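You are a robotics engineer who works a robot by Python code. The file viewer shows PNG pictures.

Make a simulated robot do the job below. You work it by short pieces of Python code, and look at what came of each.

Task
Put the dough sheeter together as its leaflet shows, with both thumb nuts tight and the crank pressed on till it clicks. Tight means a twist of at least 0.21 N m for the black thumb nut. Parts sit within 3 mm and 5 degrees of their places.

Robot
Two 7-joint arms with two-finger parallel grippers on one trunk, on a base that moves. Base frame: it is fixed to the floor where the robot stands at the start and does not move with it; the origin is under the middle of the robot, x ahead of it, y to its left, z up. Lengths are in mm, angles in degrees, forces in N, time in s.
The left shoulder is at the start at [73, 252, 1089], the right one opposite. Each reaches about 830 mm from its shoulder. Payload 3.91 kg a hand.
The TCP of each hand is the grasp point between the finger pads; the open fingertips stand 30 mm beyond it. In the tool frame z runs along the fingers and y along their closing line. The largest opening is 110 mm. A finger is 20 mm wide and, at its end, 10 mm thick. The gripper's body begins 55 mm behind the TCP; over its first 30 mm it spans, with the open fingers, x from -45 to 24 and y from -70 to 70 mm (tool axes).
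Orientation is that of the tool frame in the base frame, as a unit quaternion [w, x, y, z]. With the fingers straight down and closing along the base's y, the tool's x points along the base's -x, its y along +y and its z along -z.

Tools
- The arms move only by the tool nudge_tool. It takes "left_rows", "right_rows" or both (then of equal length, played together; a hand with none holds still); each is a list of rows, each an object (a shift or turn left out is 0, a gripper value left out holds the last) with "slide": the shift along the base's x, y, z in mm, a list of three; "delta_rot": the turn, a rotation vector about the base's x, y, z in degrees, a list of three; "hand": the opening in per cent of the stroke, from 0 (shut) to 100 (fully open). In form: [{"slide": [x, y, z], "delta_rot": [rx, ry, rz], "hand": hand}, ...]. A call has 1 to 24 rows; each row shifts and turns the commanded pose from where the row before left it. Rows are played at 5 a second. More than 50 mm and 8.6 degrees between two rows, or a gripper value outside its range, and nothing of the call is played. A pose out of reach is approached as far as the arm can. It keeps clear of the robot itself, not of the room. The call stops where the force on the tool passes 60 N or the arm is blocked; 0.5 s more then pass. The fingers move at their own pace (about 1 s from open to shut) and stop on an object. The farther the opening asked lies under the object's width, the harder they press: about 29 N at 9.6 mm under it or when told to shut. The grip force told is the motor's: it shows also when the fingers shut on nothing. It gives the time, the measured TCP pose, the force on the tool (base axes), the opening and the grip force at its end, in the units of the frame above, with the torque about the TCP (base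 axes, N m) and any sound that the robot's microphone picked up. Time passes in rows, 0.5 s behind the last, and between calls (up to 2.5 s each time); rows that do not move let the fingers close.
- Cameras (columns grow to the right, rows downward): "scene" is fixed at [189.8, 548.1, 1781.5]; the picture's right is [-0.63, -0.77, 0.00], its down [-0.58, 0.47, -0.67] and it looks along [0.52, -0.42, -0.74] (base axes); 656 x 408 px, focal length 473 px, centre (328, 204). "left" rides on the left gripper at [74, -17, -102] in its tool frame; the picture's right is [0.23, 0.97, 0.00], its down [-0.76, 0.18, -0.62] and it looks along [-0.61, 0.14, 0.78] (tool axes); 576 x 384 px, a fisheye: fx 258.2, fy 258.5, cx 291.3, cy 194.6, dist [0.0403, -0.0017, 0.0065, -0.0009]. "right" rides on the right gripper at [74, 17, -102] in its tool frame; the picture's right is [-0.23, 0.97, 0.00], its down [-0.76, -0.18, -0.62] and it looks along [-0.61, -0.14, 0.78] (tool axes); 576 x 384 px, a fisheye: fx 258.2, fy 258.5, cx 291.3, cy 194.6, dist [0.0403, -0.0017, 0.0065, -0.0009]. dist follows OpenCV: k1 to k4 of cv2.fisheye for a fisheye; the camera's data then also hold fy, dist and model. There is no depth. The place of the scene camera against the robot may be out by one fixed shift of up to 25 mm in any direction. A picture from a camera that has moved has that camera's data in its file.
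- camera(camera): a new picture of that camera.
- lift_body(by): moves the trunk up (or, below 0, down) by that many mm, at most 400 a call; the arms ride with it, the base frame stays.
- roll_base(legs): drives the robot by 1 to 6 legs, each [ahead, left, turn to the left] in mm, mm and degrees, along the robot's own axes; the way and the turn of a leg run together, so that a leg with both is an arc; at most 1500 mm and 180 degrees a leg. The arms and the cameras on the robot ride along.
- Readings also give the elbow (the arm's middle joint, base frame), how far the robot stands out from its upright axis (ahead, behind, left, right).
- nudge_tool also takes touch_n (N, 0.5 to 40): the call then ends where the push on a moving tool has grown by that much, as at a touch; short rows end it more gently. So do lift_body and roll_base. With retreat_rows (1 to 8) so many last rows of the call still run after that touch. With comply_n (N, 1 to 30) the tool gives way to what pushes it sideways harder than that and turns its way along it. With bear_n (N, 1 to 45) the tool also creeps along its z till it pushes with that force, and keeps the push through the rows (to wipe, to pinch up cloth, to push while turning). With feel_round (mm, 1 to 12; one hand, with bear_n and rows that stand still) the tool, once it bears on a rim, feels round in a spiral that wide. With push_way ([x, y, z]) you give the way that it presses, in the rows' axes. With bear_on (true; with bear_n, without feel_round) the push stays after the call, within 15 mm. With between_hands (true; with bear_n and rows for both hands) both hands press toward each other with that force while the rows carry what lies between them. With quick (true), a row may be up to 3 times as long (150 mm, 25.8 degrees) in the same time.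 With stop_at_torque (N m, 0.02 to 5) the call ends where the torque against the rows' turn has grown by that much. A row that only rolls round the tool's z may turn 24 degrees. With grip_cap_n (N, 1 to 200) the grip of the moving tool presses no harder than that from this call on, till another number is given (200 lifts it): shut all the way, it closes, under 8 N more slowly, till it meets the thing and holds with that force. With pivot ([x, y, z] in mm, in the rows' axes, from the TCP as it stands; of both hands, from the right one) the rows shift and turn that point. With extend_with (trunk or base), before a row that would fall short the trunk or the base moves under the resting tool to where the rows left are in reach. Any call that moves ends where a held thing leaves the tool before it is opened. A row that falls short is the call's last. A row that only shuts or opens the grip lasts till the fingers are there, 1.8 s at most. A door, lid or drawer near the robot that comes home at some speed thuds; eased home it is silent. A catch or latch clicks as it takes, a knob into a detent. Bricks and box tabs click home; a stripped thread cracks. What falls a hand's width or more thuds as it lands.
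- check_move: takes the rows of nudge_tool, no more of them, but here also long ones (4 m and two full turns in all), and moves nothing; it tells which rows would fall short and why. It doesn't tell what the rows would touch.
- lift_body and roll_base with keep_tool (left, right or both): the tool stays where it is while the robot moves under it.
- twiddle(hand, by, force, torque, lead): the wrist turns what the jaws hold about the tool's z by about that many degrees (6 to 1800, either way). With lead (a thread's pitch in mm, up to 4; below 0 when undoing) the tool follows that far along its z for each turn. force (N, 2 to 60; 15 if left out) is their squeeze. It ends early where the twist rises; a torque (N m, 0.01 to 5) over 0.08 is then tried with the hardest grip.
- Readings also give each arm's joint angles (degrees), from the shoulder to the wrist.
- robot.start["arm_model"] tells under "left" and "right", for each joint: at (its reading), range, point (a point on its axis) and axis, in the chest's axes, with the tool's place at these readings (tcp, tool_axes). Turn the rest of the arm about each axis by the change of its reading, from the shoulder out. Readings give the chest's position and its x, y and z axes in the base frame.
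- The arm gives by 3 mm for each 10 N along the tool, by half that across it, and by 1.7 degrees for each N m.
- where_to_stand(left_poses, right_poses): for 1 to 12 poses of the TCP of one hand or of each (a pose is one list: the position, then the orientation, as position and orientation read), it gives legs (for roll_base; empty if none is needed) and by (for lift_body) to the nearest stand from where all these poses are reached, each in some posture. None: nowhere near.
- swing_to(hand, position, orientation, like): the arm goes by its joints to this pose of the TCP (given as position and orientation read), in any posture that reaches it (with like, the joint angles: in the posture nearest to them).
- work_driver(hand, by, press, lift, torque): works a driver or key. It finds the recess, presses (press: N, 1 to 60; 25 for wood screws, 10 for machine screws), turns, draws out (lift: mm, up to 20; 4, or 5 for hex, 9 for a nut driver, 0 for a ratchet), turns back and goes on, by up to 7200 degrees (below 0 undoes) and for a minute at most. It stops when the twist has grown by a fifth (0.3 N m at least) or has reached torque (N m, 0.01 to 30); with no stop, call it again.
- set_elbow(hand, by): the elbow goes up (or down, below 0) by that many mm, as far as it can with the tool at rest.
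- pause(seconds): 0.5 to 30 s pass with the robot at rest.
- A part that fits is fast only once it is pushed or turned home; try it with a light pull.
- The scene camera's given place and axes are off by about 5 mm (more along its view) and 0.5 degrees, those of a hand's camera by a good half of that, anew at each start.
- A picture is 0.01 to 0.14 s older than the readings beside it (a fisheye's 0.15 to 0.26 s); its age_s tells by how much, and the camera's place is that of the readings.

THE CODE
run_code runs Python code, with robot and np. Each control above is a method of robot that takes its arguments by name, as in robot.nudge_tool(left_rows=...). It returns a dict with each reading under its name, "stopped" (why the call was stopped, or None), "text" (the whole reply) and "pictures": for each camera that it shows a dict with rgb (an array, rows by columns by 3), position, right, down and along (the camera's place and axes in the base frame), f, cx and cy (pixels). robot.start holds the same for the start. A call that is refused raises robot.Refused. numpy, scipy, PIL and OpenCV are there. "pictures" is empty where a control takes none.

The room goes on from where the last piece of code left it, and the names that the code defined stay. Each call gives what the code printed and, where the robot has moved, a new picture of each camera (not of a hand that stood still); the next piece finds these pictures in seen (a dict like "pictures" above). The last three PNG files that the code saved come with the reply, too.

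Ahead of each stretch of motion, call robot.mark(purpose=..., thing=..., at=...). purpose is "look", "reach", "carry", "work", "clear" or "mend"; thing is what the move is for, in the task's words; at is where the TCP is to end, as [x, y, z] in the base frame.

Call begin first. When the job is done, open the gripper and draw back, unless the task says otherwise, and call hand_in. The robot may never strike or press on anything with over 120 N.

Request:
begin()

```text
The code runs in /workdir/runs/start0.
t: 0.0
left_position: [407.2, 148.5, 1071.7]
left_orientation: [0.0, -0.001, 1.0, -0.001]
left_wrist_force: [0.8, -0.3, 0.3]
left_ft_torque: [-0.03, 0.0, 0.0]
left_gripper_width: 110.1
left_gripper_force: 0.1
left_joint angles: [133.7, 37.8, -73.2, 116.2, 111.2, -107.0, 83.3]
left_elbow: [342.6, 431.9, 1164.5]
right_position: [323.0, -172.1, 1151.0]
right_orientation: [-0.001, -0.001, 1.0, 0.0]
right_wrist_force: [-0.2, 0.0, 0.1]
right_ft_torque: [-0.02, 0.0, 0.01]
right_gripper_width: 110.0
right_gripper_force: 0.1
right_joint angles: [11.0, 139.9, 60.4, 122.2, -36.3, 85.5, -114.6]
right_elbow: [177.6, -444.2, 1339.1]
trunk travel left (down, up): [-353.0, 161.0]
robot x, y, heading: [-0.8, 4.1, 0.3]
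stands out: [454.0, 305.0, 504.0, 522.0]
chest position: [55.1, -0.0, 1098.7]
chest axes: [[0.8615, 0.0, -0.5078], [0.0, 1.0, 0.0], [0.5078, 0.0, 0.8615]]
at 0 s; pictures: scene, right, left
```

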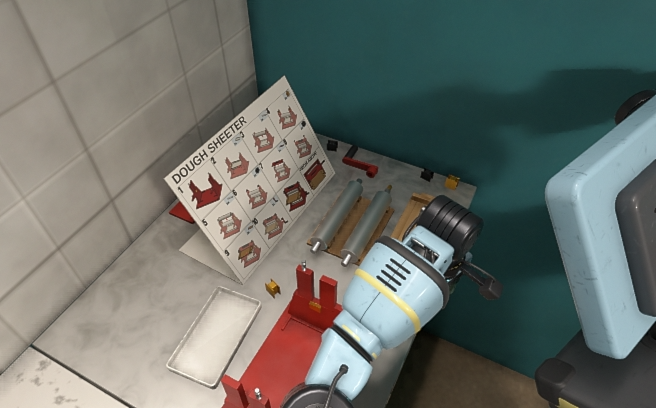

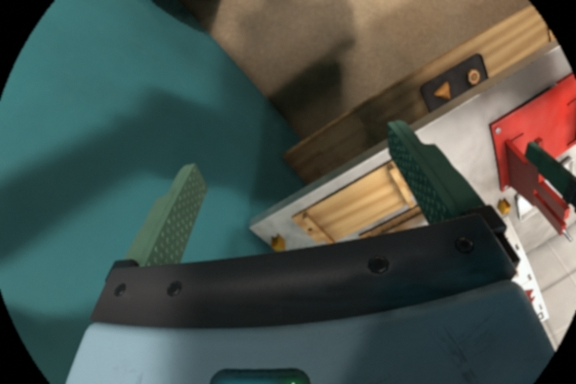

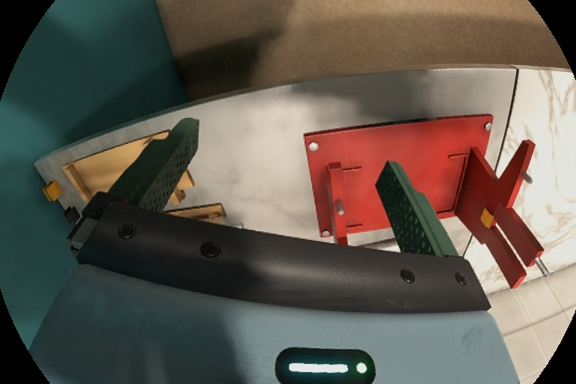

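```python
from PIL import Image
import cv2, os
print(robot.start.keys())
for k,v in robot.start['pictures'].items():
    print(k,{a:b for a,b in v.items() if a!='rgb'})
print(robot.start['arm_model'])
def up(p,box=None,s=3,name='a.png'):
    im=Image.fromarray(p['rgb'] if isinstance(p,dict) else p)
    if box: im=im.crop(box)
    im=im.resize((int(im.width*s),int(im.height*s)),Image.BICUBIC); im.save(name)
S0=robot.start['pictures']
up(S0['scene'],(150,60,350,290),5,'a.png')
up(S0['scene'],(290,120,490,290),5,'b.png')
up(S0['scene'],(150,240,400,408),4,'c.png')
```

```text
dict_keys(['stopped', 'text', 't', 'left_position', 'left_orientation', 'left_wrist_force', 'left_ft_torque', 'left_gripper_width', 'left_gripper_force', 'left_joint angles', 'left_elbow', 'right_position', 'right_orientation', 'right_wrist_force', 'right_ft_torque', 'right_gripper_width', 'right_gripper_force', 'right_joint angles', 'right_elbow', 'trunk travel left (down, up)', 'robot x, y, heading', 'stands out', 'chest position', 'chest axes', 'pictures', 'arm_model'])
scene {'position': array([ 189.8,  548.1, 1781.5]), 'right': array([-0.6327, -0.7744,  0.    ]), 'down': array([-0.5766,  0.4711, -0.6675]), 'along': array([ 0.517 , -0.4223, -0.7446]), 'f': 472.6, 'cx': 328.0, 'cy': 204.0, 'age_s': 0.045}
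right {'position': array([ 249. , -158.4, 1253.5]), 'right': array([2.281e-01, 9.736e-01, 5.000e-04]), 'down': array([ 0.7609, -0.1786,  0.6238]), 'along': array([ 0.6074, -0.142 , -0.7815]), 'f': 258.2, 'cx': 291.3, 'cy': 194.6, 'fy': 258.5, 'dist': array([ 0.0403, -0.0017,  0.0065, -0.0009]), 'model': 'fisheye', 'age_s': 0.196}
left {'position': array([ 332.4,  130.9, 1175. ]), 'right': array([-0.2288,  0.9734,  0.    ]), 'down': array([0.7624, 0.1792, 0.6218]), 'along': array([ 0.6052,  0.1423, -0.7832]), 'f': 258.2, 'cx': 291.3, 'cy': 194.6, 'fy': 258.5, 'dist': array([ 0.0403, -0.0017,  0.0065, -0.0009]), 'model': 'fisheye', 'age_s': 0.205}
{'left': {'at': [133.69, 37.8, -73.2, 116.17, 111.16, -106.97, 83.27], 'range': [[-66.0, 170.0], [-23.0, 147.0], [-147.0, 147.0], [2.0, 144.0], [-164.0, 164.0], [-115.0, 115.0], [-172.0, 172.0]], 'point': [[20.0, 182.0, 0.0], [20.0, 252.0, 0.0], [77.0, 313.2, 54.5], [216.9, 433.3, 200.1], [230.3, 346.5, 253.4], [219.8, 148.2, 318.3], [247.7, 148.1, 270.9]], 'axis': [[0.0, -1.0, 0.0], [-0.6907, 0.0, 0.7231], [-0.5714, -0.6129, -0.5458], [0.7894, -0.2284, -0.5699], [0.0504, 0.9492, -0.3106], [-0.8556, -0.1194, -0.5037], [-0.5075, 0.0014, 0.8616]], 'slides': [False, False, False, False, False, False, False], 'tcp': [316.2, 147.9, 154.6], 'tool_axes': [[-0.8616, -0.0022, -0.5075], [-0.0012, 1.0, -0.0023], [0.5075, -0.0014, -0.8616]]}, 'right': {'at': [11.01, 139.92, 60.42, 122.21, -36.3, 85.55, -114.61], 'range': [[-66.0, 170.0], [-23.0, 147.0], [-147.0, 147.0], [2.0, 144.0], [-164.0, 164.0], [-115.0, 115.0], [-172.0, 172.0]], 'point': [[20.0, -182.0, 0.0], [20.0, -252.0, 0.0], [5.4, -316.3, 75.0], [-17.3, -446.3, 269.3], [24.1, -362.9, 312.8], [107.1, -173.6, 343.0], [135.0, -173.6, 295.6]], 'axis': [[0.0, -1.0, 0.0], [-0.9816, 0.0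, -0.191], [-0.1461, -0.6438, 0.7511], [-0.9144, 0.3777, 0.1459], [0.3973, 0.9062, 0.1444], [-0.7829, 0.4169, -0.4618], [0.5081, 0.0001, -0.8613]], 'slides': [False, False, False, False, False, False, False], 'tcp': [203.6, -173.6, 179.4], 'tool_axes': [[-0.8613, 0.0004, -0.5081], [0.0003, 1.0, 0.0003], [0.5081, 0.0001, -0.8613]]}}
at 0 s; pictures: a.png, b.png, c.png
```

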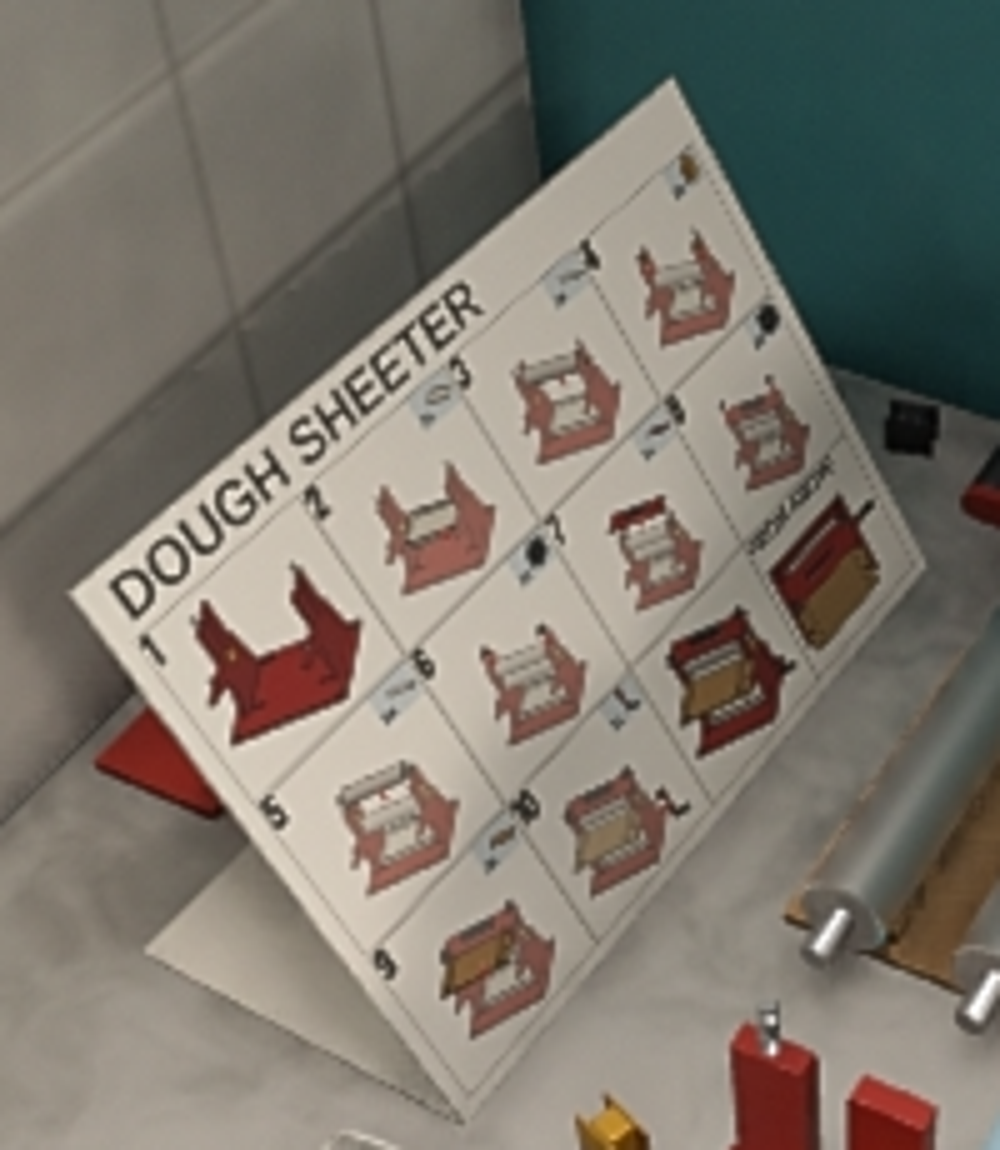

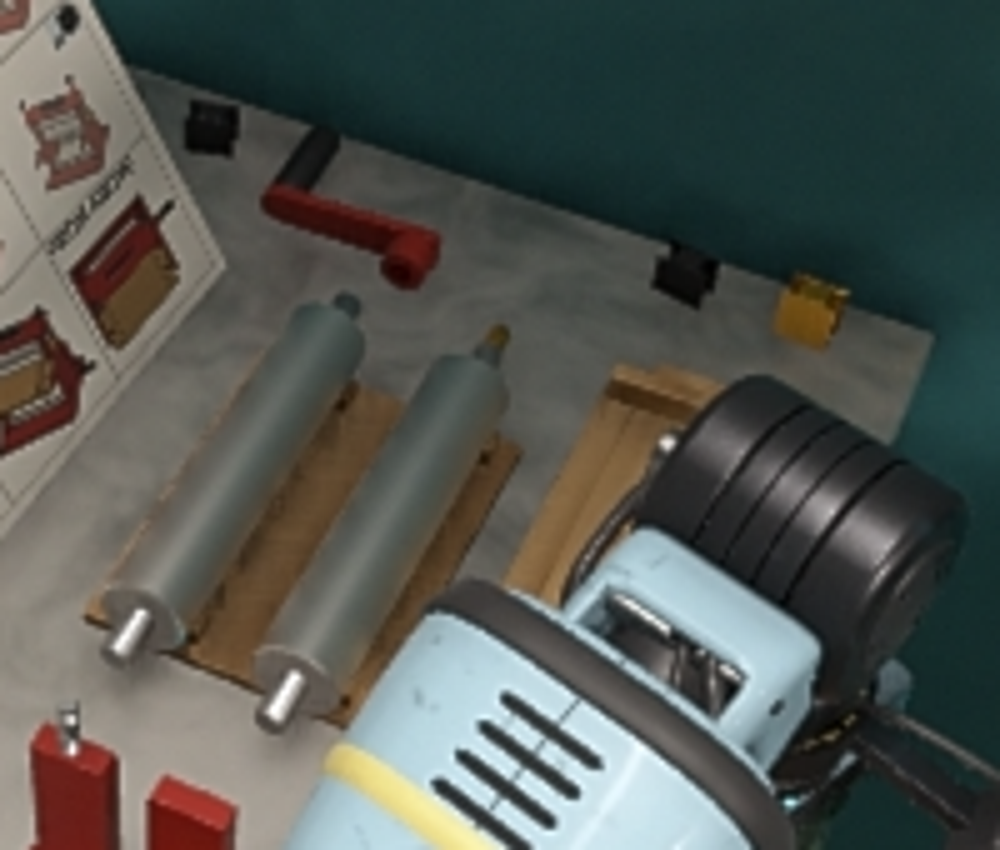

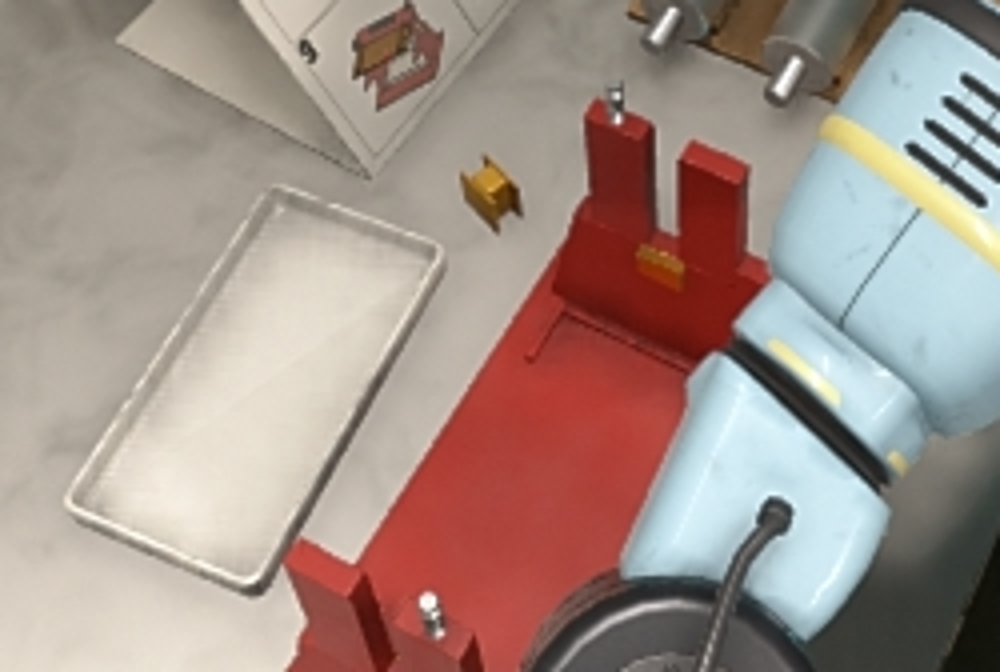

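```python
from scipy.spatial.transform import Rotation as Rot
np.set_printoptions(precision=2,suppress=True,linewidth=150)
def axes(p): return np.array([p['right'],p['down'],p['along']],float)
def ray(p,u,v):
    if p.get('model')=='fisheye':
        x=(u-p['cx'])/p['f']; y=(v-p['cy'])/p['fy']; rd=np.hypot(x,y); th=rd; k=p['dist']
        for i in range(20):
            t2=th*th
            th-= (th*(1+k[0]*t2+k[1]*t2**2+k[2]*t2**3+k[3]*t2**4)-rd)/(1+3*k[0]*t2+5*k[1]*t2**2+7*k[2]*t2**3+9*k[3]*t2**4)
        d=np.array([x/max(rd,1e-9)*np.sin(th),y/max(rd,1e-9)*np.sin(th),np.cos(th)])
    else:
        d=np.array([(u-p['cx'])/p['f'],(v-p['cy'])/p['f'],1.])
    d=d@axes(p); return d/np.linalg.norm(d)
def proj(p,P):
    P=np.asarray(P,float); c=(P-np.array(p['position']))@axes(p).T
    if p.get('model')=='fisheye':
        r=np.hypot(c[...,0],c[...,1]); th=np.arctan2(r,c[...,2]); k=p['dist']; t2=th*th
        rd=th*(1+k[0]*t2+k[1]*t2**2+k[2]*t2**3+k[3]*t2**4); r=np.maximum(r,1e-9)
        return np.stack([p['cx']+p['f']*rd*c[...,0]/r,p['cy']+p['fy']*rd*c[...,1]/r],-1)
    return np.stack([p['cx']+p['f']*c[...,0]/c[...,2],p['cy']+p['f']*c[...,1]/c[...,2]],-1)
def onz(p,u,v,z):
    d=ray(p,u,v); o=np.array(p['position']); return o+d*(z-o[2])/d[2]
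def tri(obs):
    A=np.zeros((3,3));b=np.zeros(3)
    for p,u,v in obs:
        d=ray(p,u,v);M=np.eye(3)-np.outer(d,d);A+=M;b+=M@np.array(p['position'])
    X=np.linalg.solve(A,b)
    return X,[round(float(np.linalg.norm(np.cross(X-np.array(p['position']),ray(p,u,v)))),1) for p,u,v in obs]
def avg(cam,n=6):
    ps=[robot.camera(camera=cam)['pictures'][cam] for i in range(n)]
    p=dict(ps[-1]); p['rgb']=np.mean([q['rgb'].astype(float) for q in ps],0).round().astype(np.uint8); return p
r=robot.camera(camera='scene'); print(r['text'])
sc0=avg('scene',8); L0=avg('left',4); R0=avg('right',4)
src=np.float32([[150+68/5,60+594/5],[150+672/5,60+76/5],[150+926/5,60+568/5],[150+465/5,60+1125/5]])-0.5
H=cv2.getPerspectiveTransform(src,np.float32([[0,0],[1500,0],[1500,1100],[0,1100]]))
Image.fromarray(cv2.warpPerspective(sc0['rgb'],H,(1500,1100),flags=cv2.INTER_LANCZOS4)).save('a.png')
up(L0,(280,90,576,310),4,'b.png')
up(R0,(240,40,576,340),4,'c.png')
```

```text
taken
at 0 s; pictures: a.png, b.png, c.png
```

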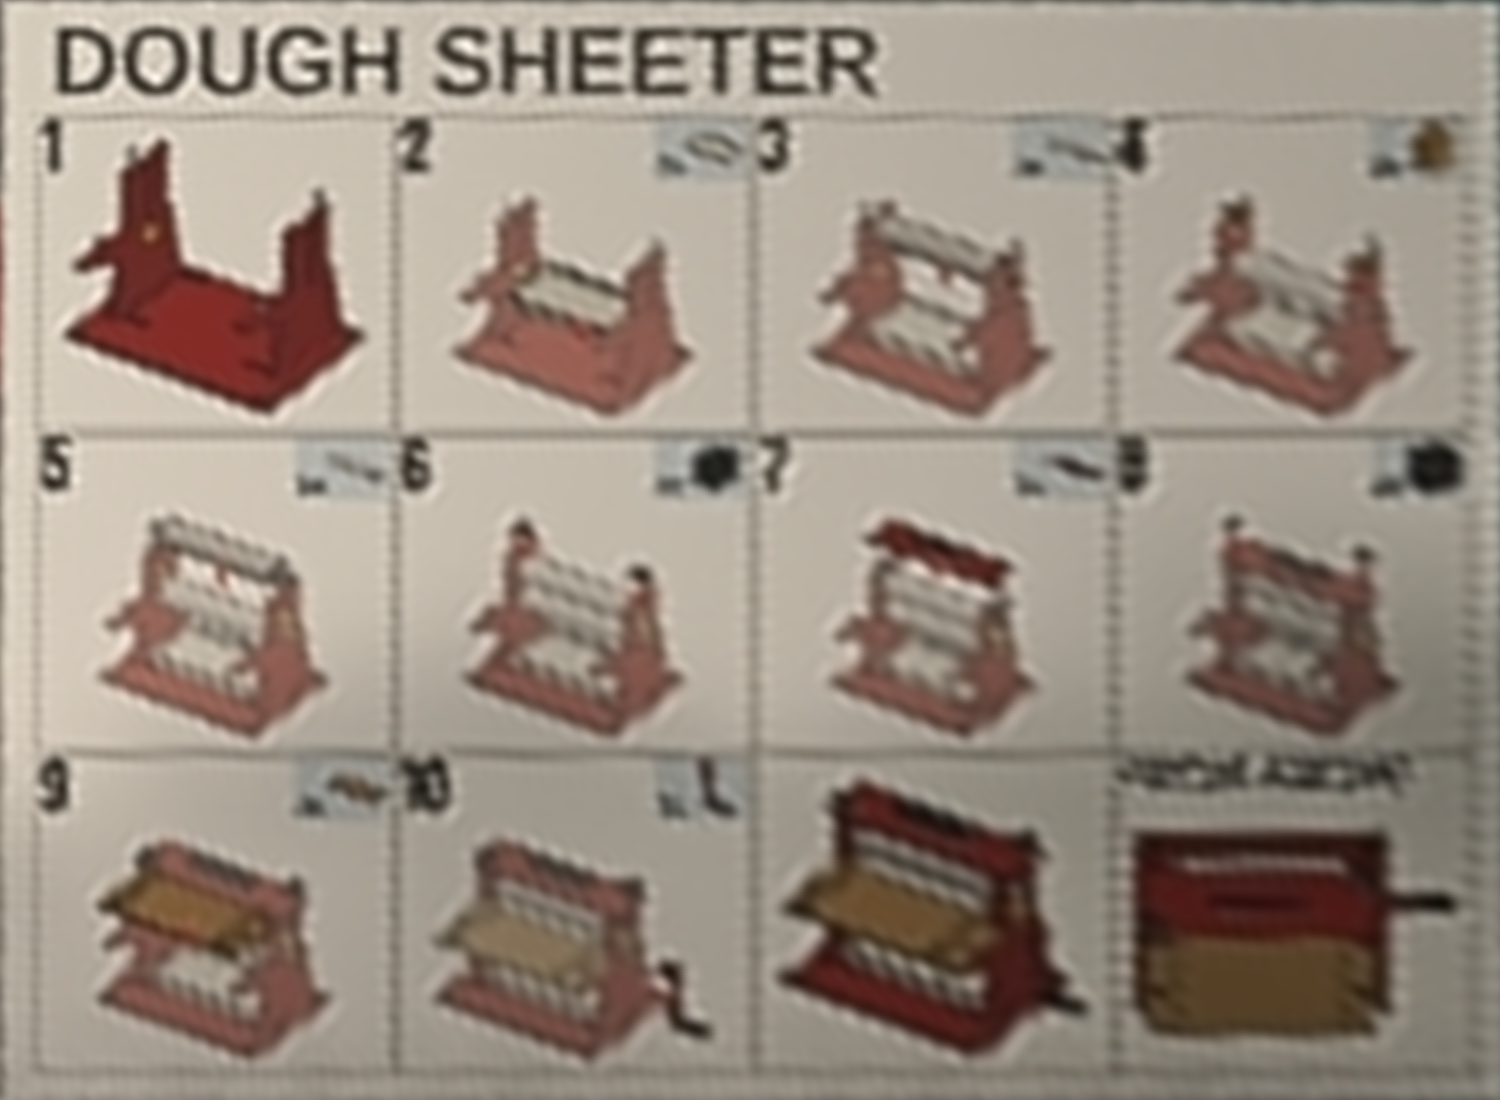

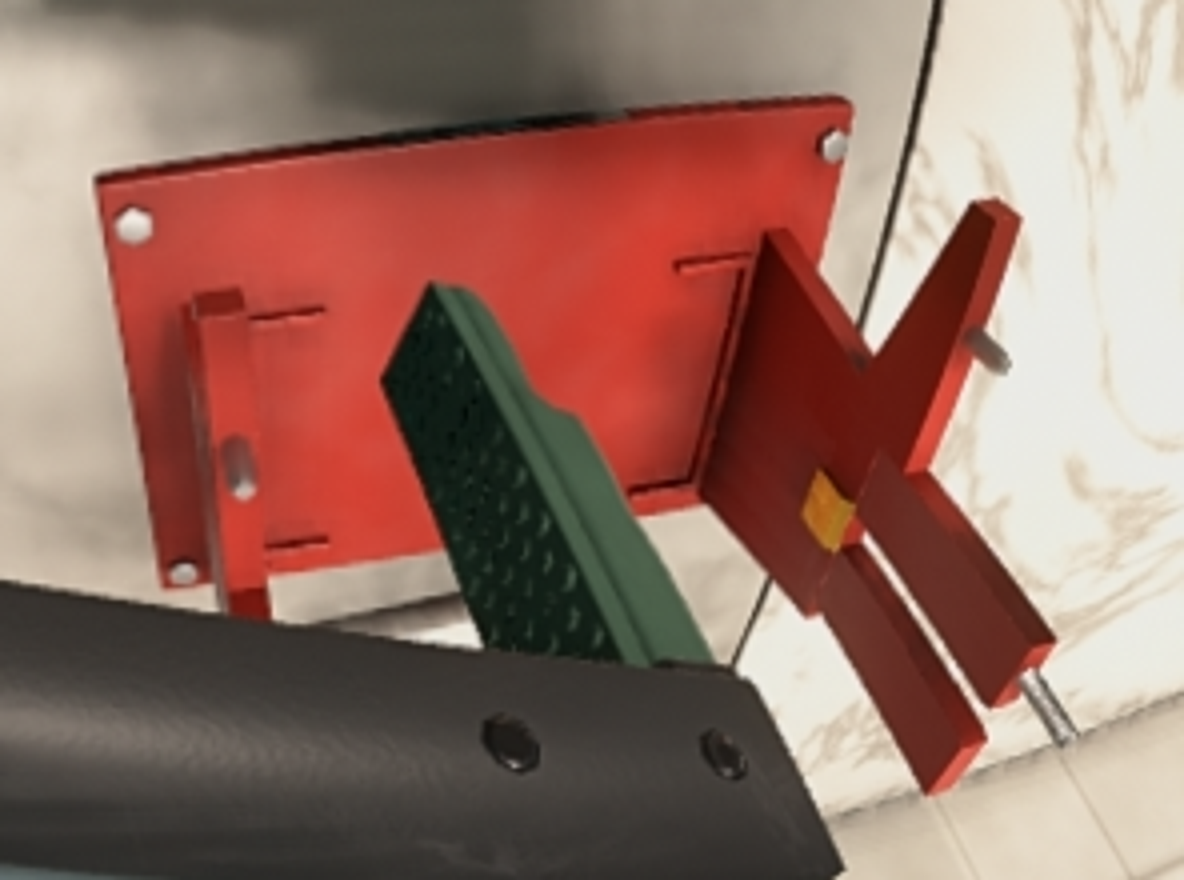

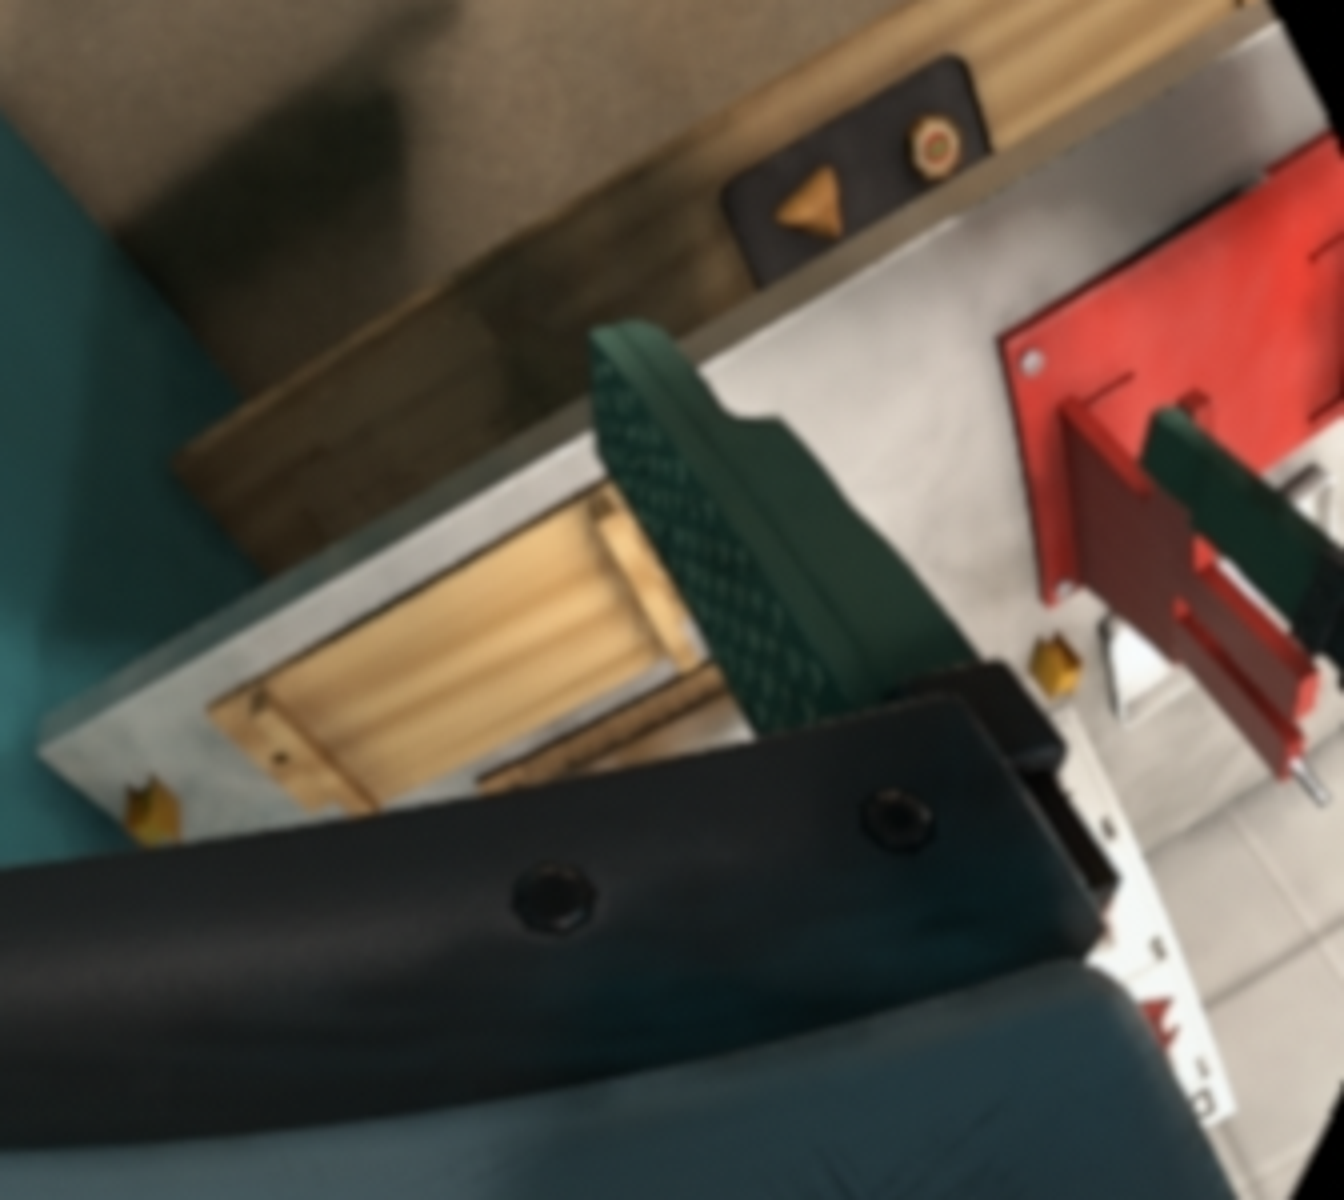

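```python
def c(x,y,x0,y0,s): return (x/s+x0-.5,y/s+y0-.5)
l=lambda x,y:(L0,*c(x,y,280,90,4)); rr=lambda x,y:(R0,*c(x,y,240,40,4)); sc=lambda x,y:(sc0,*c(x,y,150,240,4)); sb=lambda x,y:(sc0,*c(x,y,290,120,5)); sa=lambda x,y:(sc0,*c(x,y,150,60,5))
print('stud L',tri([l(1066,738),sc(428,600)]))
print('stud R',tri([rr(1320,798),sc(616,88)]))
print('bolt NR',tri([l(134,225),rr(1032,361)]))
print('bolt FR',tri([l(183,573),rr(1066,588)]))
print('corner NR',tri([l(95,178),rr(1001,338)]))
print('table corner',tri([rr(40,748),sb(933,335),(L0,34,162)]))
print('brass1',tri([rr(152,812),sb(812,312),(L0,53,190)]))
print('brass2',tri([rr(1055,668),sc(491,193)]))
for z in (850,):
  for n,o in dict(t1=sc(277,187),t2=sc(447,250),t3=sc(255,592),t4=sc(65,503),leafL=sa(465,1125),leafR=sa(926,568),leafback=sa(146,950),bridge=sa(96,765),blk1=sb(212,128),blk2=sb(686,272),crankhub=sb(410,258),r1a=sb(118,652),r1b=sb(347,302),r2a=sb(270,718),r2b=sb(500,332)).items():
    print(n,onz(*o,z))
```

```text
stud L (array([ 459.6 ,  464.05, 1073.76]), [1.8, 1.8])
stud R (array([ 601.63,  269.2 , 1072.6 ]), [0.1, 0.1])
bolt NR (array([483.14, 195.88, 867.57]), [0.8, 0.8])
bolt FR (array([636.3 , 262.52, 870.89]), [0.4, 0.4])
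corner NR (array([473.02, 180.1 , 859.31]), [0.7, 0.7])
table corner (array([ 632.36, -345.66,  842.66]), [3.7, 3.2, 4.6])
brass1 (array([ 678.92, -291.09,  860.8 ]), [4.1, 2.8, 2.8])
brass2 (array([710.41, 284.92, 864.87]), [0.6, 0.6])
t1 [798.96 373.55 850.  ]
t2 [703.33 321.05 850.  ]
t3 [604.38 500.44 850.  ]
t4 [704.7  552.22 850.  ]
leafL [768.53 328.92 850.  ]
leafR [915.02 -68.62 850.  ]
leafback [951.44 395.74 850.  ]
bridge [1076.1   359.98  850.  ]
blk1 [1011.77 -138.34  850.  ]
blk2 [ 749.15 -266.57  850.  ]
crankhub [ 855.47 -154.23  850.  ]
r1a [743.28 142.86 850.  ]
r1b [ 851.87 -103.38  850.  ]
r2a [666.92 110.75 850.  ]
r2b [ 781.51 -152.91  850.  ]
at 0 s; pictures: none, as the robot has not moved
```

```python
def onplane(p,u,v,P0,n):
    d=ray(p,u,v); o=np.array(p['position']); return o+d*np.dot(np.array(P0)-o,n)/np.dot(d,n)
A=onz(*sa(465,1125),853);B=onz(*sa(926,568),853);n=(A-B)/np.linalg.norm(A-B)
print(A,B,np.linalg.norm(A-B),np.degrees(np.arctan2(-n[0],n[1])))
print('topL',onplane(*sa(68,594),A,n),'topR',onplane(*sa(672,76),B,n))
for uv in [(34,162),(150,115),(300,78),(450,67),(514,66)]: print('edge',onz(L0,*uv,853))
for uv in [(476,187),(316,134),(415,338),(392,402),(31,346),(170,205),(135,408)]: print('edgeS',onz(sc0,*uv,853))
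TH=np.radians(22.0)
def mk(th):
    return np.array([[np.cos(th),-np.sin(th),0],[np.sin(th),np.cos(th),0],[0,0,1]])
RT=mk(TH)
def T2B(P): return np.asarray(P,float)@RT.T
def B2T(P): return np.asarray(P,float)@RT
def topmap(p,z,u0,u1,v0,v1,s,name,grid=50,R=None,O=(0,0,0)):
    R=RT if R is None else R
    W=int((v1-v0)*s);Hh=int((u1-u0)*s)
    vv,uu=np.meshgrid(v1-np.arange(W)/s,u1-np.arange(Hh)/s)
    P=np.stack([uu,vv,np.full_like(uu,z)],-1)@R.T+np.array(O)
    q=proj(p,P).astype(np.float32)
    im=cv2.remap(p['rgb'],q[...,0],q[...,1],cv2.INTER_CUBIC)
    if grid:
        ov=im.copy()
        for u in np.arange(np.ceil(u0/grid)*grid,u1,grid):
            y=int(round((u1-u)*s)); cv2.line(ov,(0,y),(W,y),(0,255,255),1); cv2.putText(im,str(int(u)),(2,y-2),0,.45,(255,255,0),1);cv2.putText(ov,str(int(u)),(2,y-2),0,.45,(255,255,0),1)
        for v in np.arange(np.ceil(v0/grid)*grid,v1,grid):
            x=int(round((v1-v)*s)); cv2.line(ov,(x,0),(x,Hh),(0,255,255),1); cv2.putText(im,str(int(v)),(x+2,12),0,.45,(255,255,0),1);cv2.putText(ov,str(int(v)),(x+2,12),0,.45,(255,255,0),1)
        im=cv2.addWeighted(im,.72,ov,.28,0)
    if name: Image.fromarray(im).save(name)
    return im
topmap(sc0,853,350,1300,-650,500,1.2,'a.png',100)
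topmap(L0,853,350,1300,-650,800,1.0,'b.png',100)
up(sc0,None,2,'c.png')
```

```text
[766.67 329.63 853.  ] [912.68 -66.63 853.  ] 422.3030004158355 20.228674947122244
topL [ 908.74  381.98 1119.41] topR [1052.64  -15.05 1120.69]
edge [ 618.04 -330.93  853.  ]
edge [487.29 -37.72 853.  ]
edge [401.15 158.04 853.  ]
edge [324.07 344.23 853.  ]
edge [275.18 449.87 853.  ]
edgeS [ 627.39 -330.37  853.  ]
edgeS [1079.1  -131.19  853.  ]
edgeS [425.48 119.29 853.  ]
edgeS [361.81 249.13 853.  ]
edgeS [918.1  750.38 853.  ]
edgeS [1095.02  345.97  853.  ]
edgeS [663.15 635.58 853.  ]
at 0 s; pictures: a.png, b.png, c.png
```

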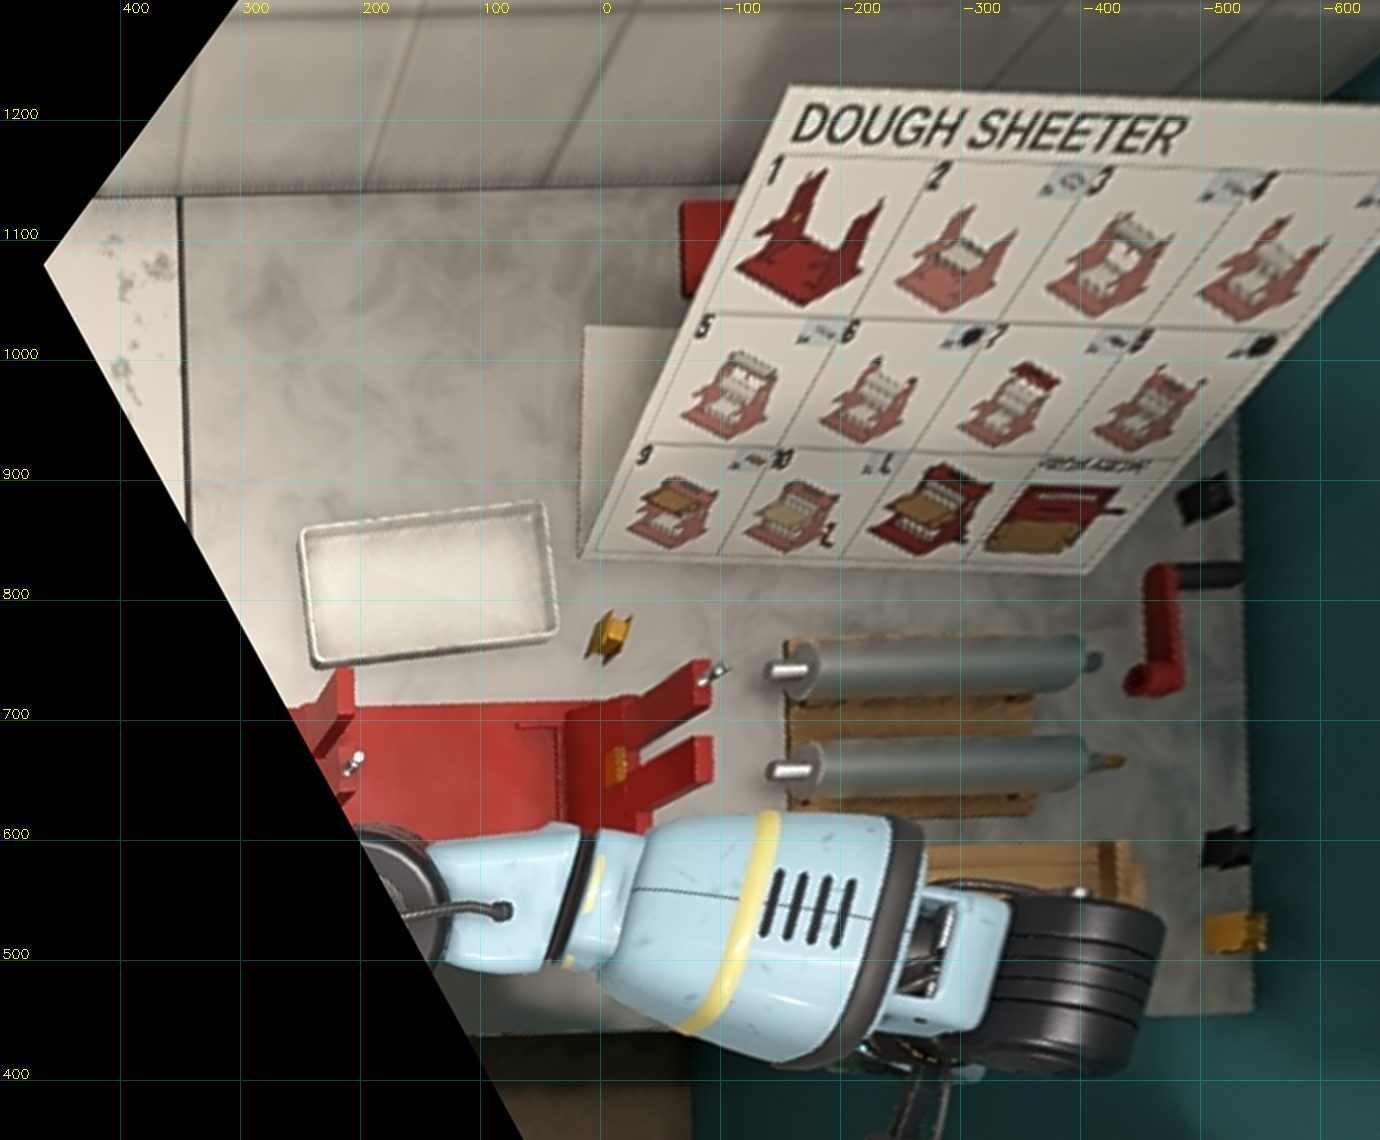

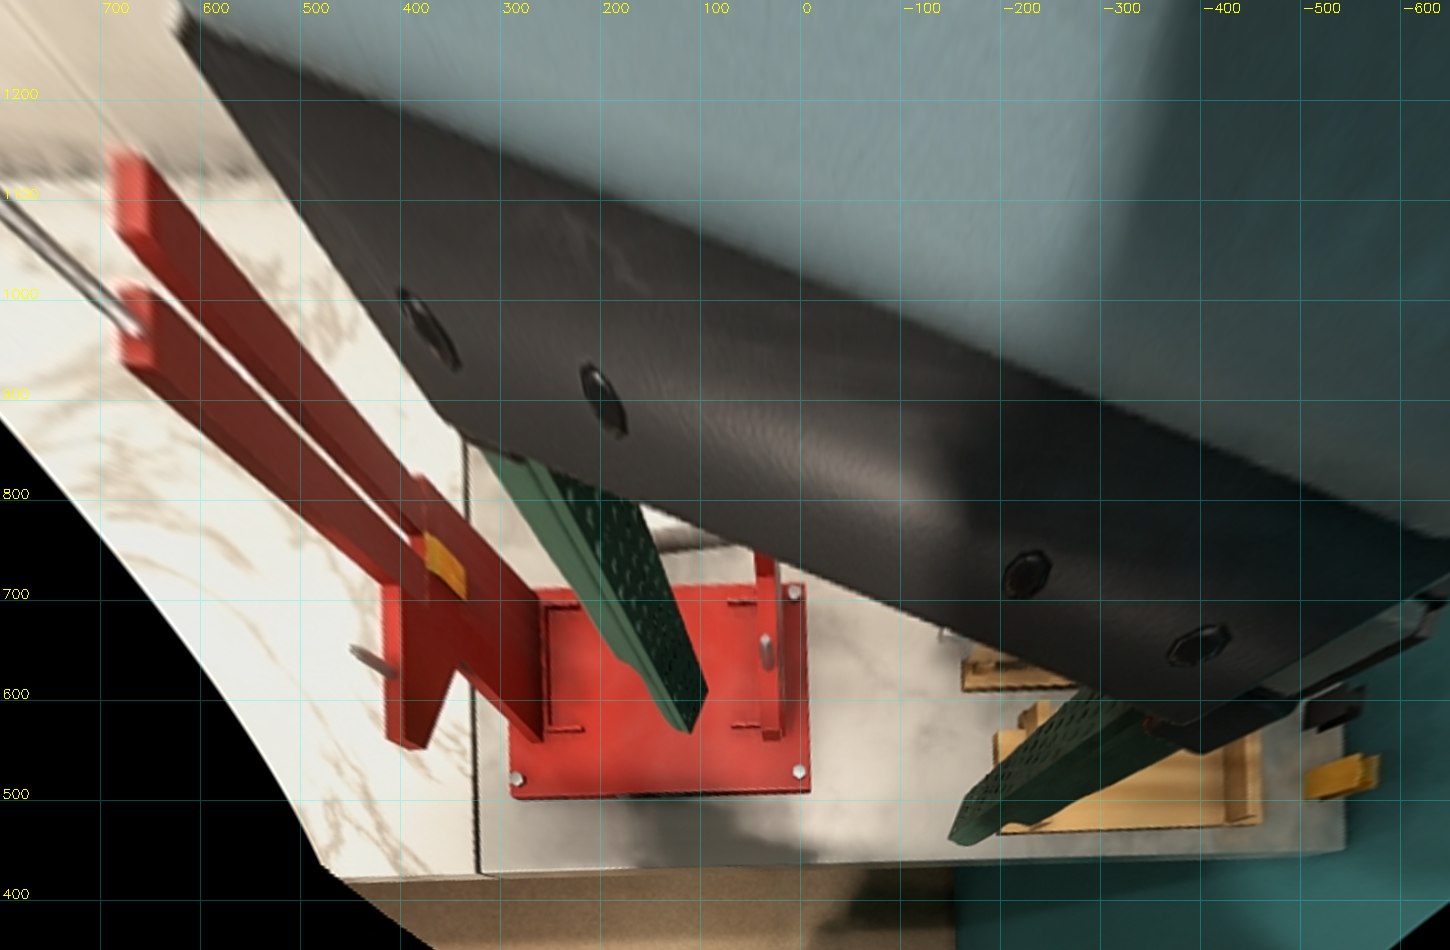

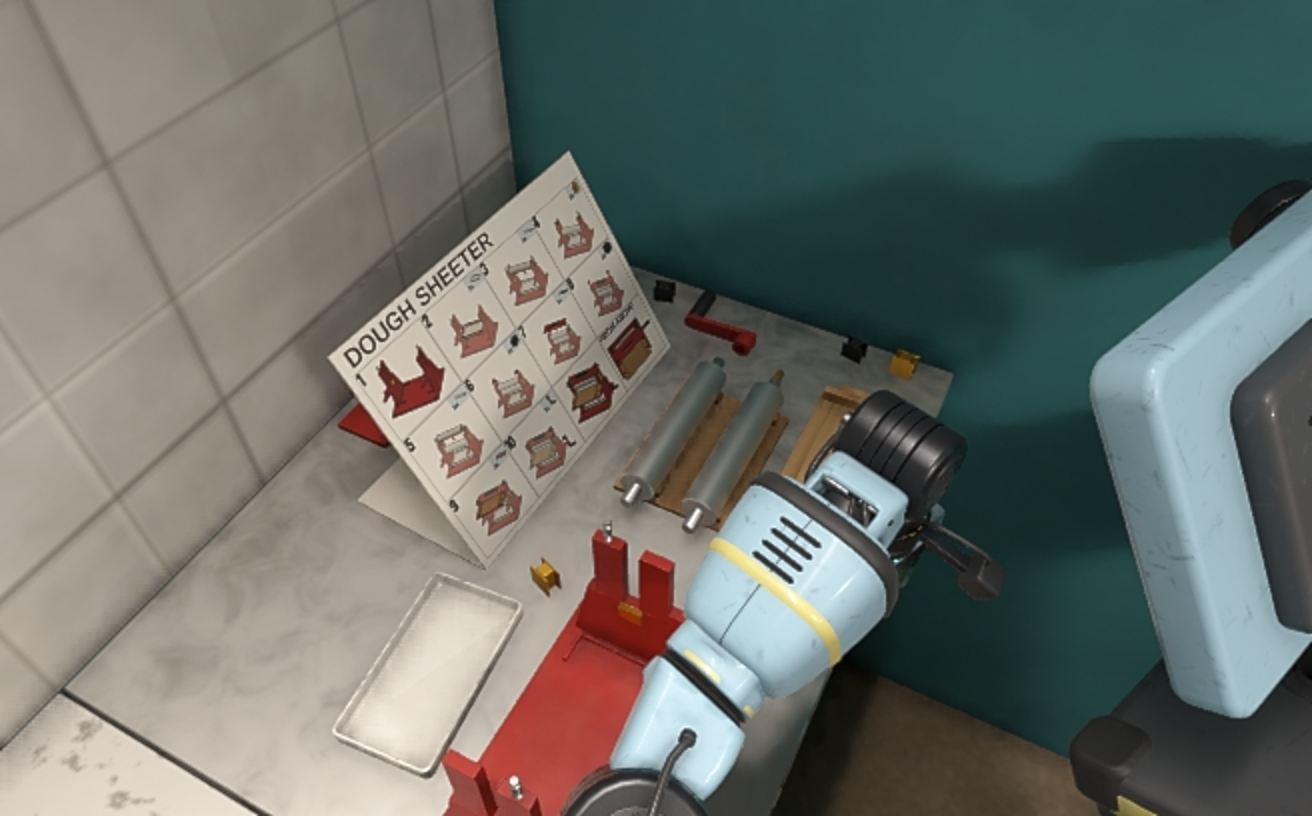

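```python
TH=np.radians(23.4); RT=mk(TH)
U=RT[:,0];V=RT[:,1];Z=np.array([0,0,1.])
for uv in [(476,187),(316,134),(415,338),(392,402),(31,346),(170,205)]: print('edgeS',B2T(onz(sc0,*uv,853)))
for uv in [(247,0),(257,95)]: print('wallcorner',B2T(onplane(sc0,*uv,U*1148,U)))
for uv in [(450,341),(535,378)]: print('floorline',B2T(onz(sc0,*uv,0)))
for uv in [(157,0),(185,95)]: print('floorlineL',B2T(onz(L0,*uv,0)))
for uv in [(215,38),(298,138)]: print('floorlineR',B2T(onz(R0,*uv,0)))
for z in (150,200,250,300,400):
  print('shelf',z,B2T(onz(R0,284,156,z)),B2T(onz(R0,530,7,z)))
for n,P in dict(studL=[459.6,464.05,1073.76],studR=[601.63,269.2,1072.6],boltNR=[483.14,195.88,867.57],boltFR=[636.3,262.52,870.89],brass1=[678.92,-291.09,860.8],brass2=[710.41,284.92,864.87],lfL=A,lfR=B,ltL=[908.74,381.98,1119.41],ltR=[1052.64,-15.05,1120.69],LH=[407.2,148.5,1071.7],RH=[323.0,-172.1,1151.0],LE=[342.6,431.9,1164.5],RE=[177.6,-444.2,1339.1],scene=sc0['position']).items(): print(n,B2T(P))
for n,o in dict(bridge=sa(96,765),blk1=sb(212,128),blk2=sb(686,272),br1=sb(812,312),crankhub=sb(410,258)).items(): print(n,B2T(onz(*o,865)))
def q2R(q): return Rot.from_quat([q[1],q[2],q[3],q[0]]).as_matrix()
def R2q(R):
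    q=Rot.from_matrix(R).as_quat(); return [float(q[3]),float(q[0]),float(q[1]),float(q[2])]
def rv(ax,deg): return Rot.from_rotvec(np.radians(deg)*np.array(ax,float)/np.linalg.norm(ax)).as_matrix()
RD=np.diag([-1.,1,-1])
def pose(P,R): return [float(x) for x in P]+R2q(R)
for nm,P,R in [('bridge',[1090,-210,885],RT@rv([0,1,0],-10)@rv(Z,-90)@RD),('tray',[810,130,880],RT@rv(Z,-90)@RD),('blk1',[870,-510,885],RT@RD)]:
    for h in ('left','right'):
        r=robot.where_to_stand(**{h+'_poses':[pose(T2B(P),R)]}); print(nm,h,r['text'])
```

```text
edgeS [ 444.59 -552.36  853.  ]
edgeS [ 938.25 -548.96  853.  ]
edgeS [437.86 -59.5  853.  ]
edgeS [430.99  84.95 853.  ]
edgeS [1140.6   324.05  853.  ]
edgeS [1142.36 -117.37  853.  ]
wallcorner [1148.   -569.   1212.56]
wallcorner [1148.   -557.62  921.15]
floorline [ 350.68 -559.44    0.  ]
floorline [  17.31 -562.86    0.  ]
floorlineL [ 117.98 -558.05    0.  ]
floorlineL [ 585.47 -570.73    0.  ]
floorlineR [  19.26 -572.75    0.  ]
floorlineR [ 679.76 -580.62    0.  ]
shelf 150 [ 656.99 -653.15  150.  ] [636.61 808.29 150.  ]
shelf 200 [ 634.73 -634.62  200.  ] [615.26 760.6  200.  ]
shelf 250 [ 612.46 -616.1   250.  ] [593.92 712.91 250.  ]
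shelf 300 [ 590.2  -597.57  300.  ] [572.58 665.22 300.  ]
shelf 400 [ 545.67 -560.52  400.  ] [529.9  569.84 400.  ]
studL [ 606.1   243.35 1073.76]
studR [ 659.06    8.12 1072.6 ]
boltNR [521.2  -12.11 867.57]
boltFR [688.23 -11.78 870.89]
brass1 [ 507.48 -536.78  860.8 ]
brass2 [765.14 -20.65 864.87]
lfL [834.52  -1.96 853.  ]
lfR [ 811.16 -423.62  853.  ]
ltL [ 985.7   -10.34 1119.41]
ltR [ 960.09 -431.87 1120.69]
LH [ 432.69  -25.43 1071.7 ]
RH [ 228.09 -286.22 1151.  ]
LE [ 485.95  260.32 1164.5 ]
RE [ -13.42 -478.2  1339.1 ]
scene [ 391.87  427.64 1781.5 ]
bridge [1118.67  -88.55  865.  ]
blk1 [ 865.86 -513.38  865.  ]
blk2 [ 578.61 -526.55  865.  ]
br1 [ 507.36 -528.53  865.  ]
crankhub [ 718.52 -466.66  865.  ]
bridge left legs: [[300.0, -75.0, 0.0], [0.0, 0.0, -60.0]]
by: 0.0
bridge right legs: [[300.0, -75.0, 0.0], [0.0, 0.0, 90.0]]
by: 0.0
tray left legs: [[150.0, 0.0, 0.0]]
by: 0.0
tray right legs: [[225.0, 300.0, 0.0], [0.0, 0.0, 15.0]]
by: 0.0
blk1 left legs: [[300.0, -75.0, 0.0], [0.0, 0.0, -60.0]]
by: 0.0
blk1 right legs: [[300.0, 75.0, 0.0], [0.0, 0.0, 30.0]]
by: 0.0
at 0 s; pictures: scene
```

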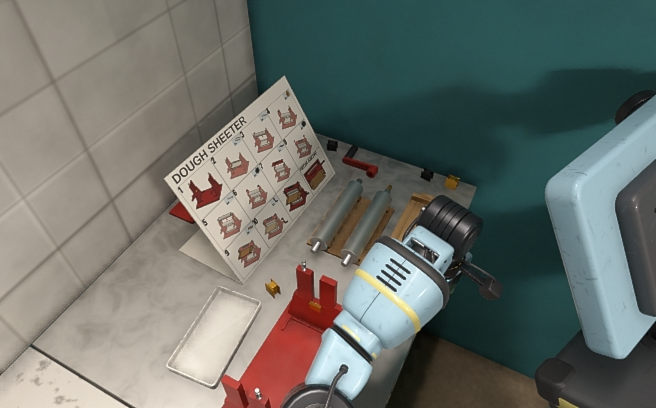

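```python
AM=robot.start['arm_model']
def fk_chest(h,q):
    m=AM[h];R=np.eye(3);t=np.zeros(3);pts=[];axs=[]
    for i in range(7):
        p=np.array(m['point'][i]);a=np.array(m['axis'][i]);a=a/np.linalg.norm(a)
        pts.append(R@p+t);axs.append(R@a)
        an=np.radians(q[i]-m['at'][i]);K=np.array([[0,-a[2],a[1]],[a[2],0,-a[0]],[-a[1],a[0],0]])
        Ri=np.eye(3)+np.sin(an)*K+(1-np.cos(an))*K@K
        t=t+R@(p-Ri@p);R=R@Ri
    return R@np.array(m['tcp'])+t,R@np.array(m['tool_axes']).T,np.array(pts),np.array(axs)
ST=dict(robot.start)
def chest(s=None):
    s=s or ST; return np.array(s['chest position']),np.array(s['chest axes']).T
for h in ('left','right'):
    p,R,pts,_=fk_chest(h,ST[h+'_joint angles']);cp,cR=chest()
    print(cR@p+cp,'\n',cR@R,'\n',pts@cR.T+cp)
print('base?',onz(R0,200,28,0),onz(R0,200,28,100),onz(R0,218,5,100),onz(R0,160,5,100))
for u in (900,1000,1050,1100,1150,1200,1300,1500):
    r=robot.where_to_stand(left_poses=[pose(T2B([u,150,1000]),RT@rv(Z,-90)@RD)]); 
    print(u,r['text'].replace('\n',' '), B2T([r['legs'][0][0],r['legs'][0][1],0]) if r.get('legs') else None)
up(R0,(100,0,400,200),4,'a.png')
```

```text
[ 405.75  147.97 1071.33] 
 [[-1. -0. -0.]
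 [-0.  1. -0.]
 [ 0. -0. -1.]] 
 [[  72.33  182.   1088.54]
 [  72.33  252.   1088.54]
 [ 149.11  313.2  1106.56]
 [ 343.56  433.3  1160.99]
 [ 382.12  346.47 1200.1 ]
 [ 405.92  148.15 1261.31]
 [ 405.86  148.09 1206.31]]
[ 321.76 -173.55 1149.83] 
 [[-1.  0.  0.]
 [ 0.  1.  0.]
 [-0.  0. -1.]] 
 [[  72.33 -182.   1088.54]
 [  72.33 -252.   1088.54]
 [  97.84 -316.33 1160.54]
 [ 176.98 -446.4  1339.4 ]
 [ 234.78 -363.03 1355.86]
 [ 321.7  -173.77 1339.77]
 [ 321.67 -173.7  1284.77]]
base? [ 175.79 -571.18    0.  ] [ 181.63 -538.25  100.  ] [ 114.11 -433.59  100.  ] [  16.36 -675.99  100.  ]
900 legs: [[225.0, 75.0, 0.0]] by: 0.0 [236.28 -20.53   0.  ]
1000 legs: [[300.0, 75.0, 0.0]] by: 0.0 [305.11 -50.31   0.  ]
1050 legs: [[225.0, 150.0, 0.0], [0.0, 0.0, -30.0]] by: 100.0 [266.07  48.3    0.  ]
1100 legs: [[225.0, 150.0, 0.0], [0.0, 0.0, -30.0]] by: 100.0 [266.07  48.3    0.  ]
1150 legs: None by: None None
1200 legs: None by: None None
1300 legs: None by: None None
1500 legs: None by: None None
at 0 s; pictures: scene, a.png
```

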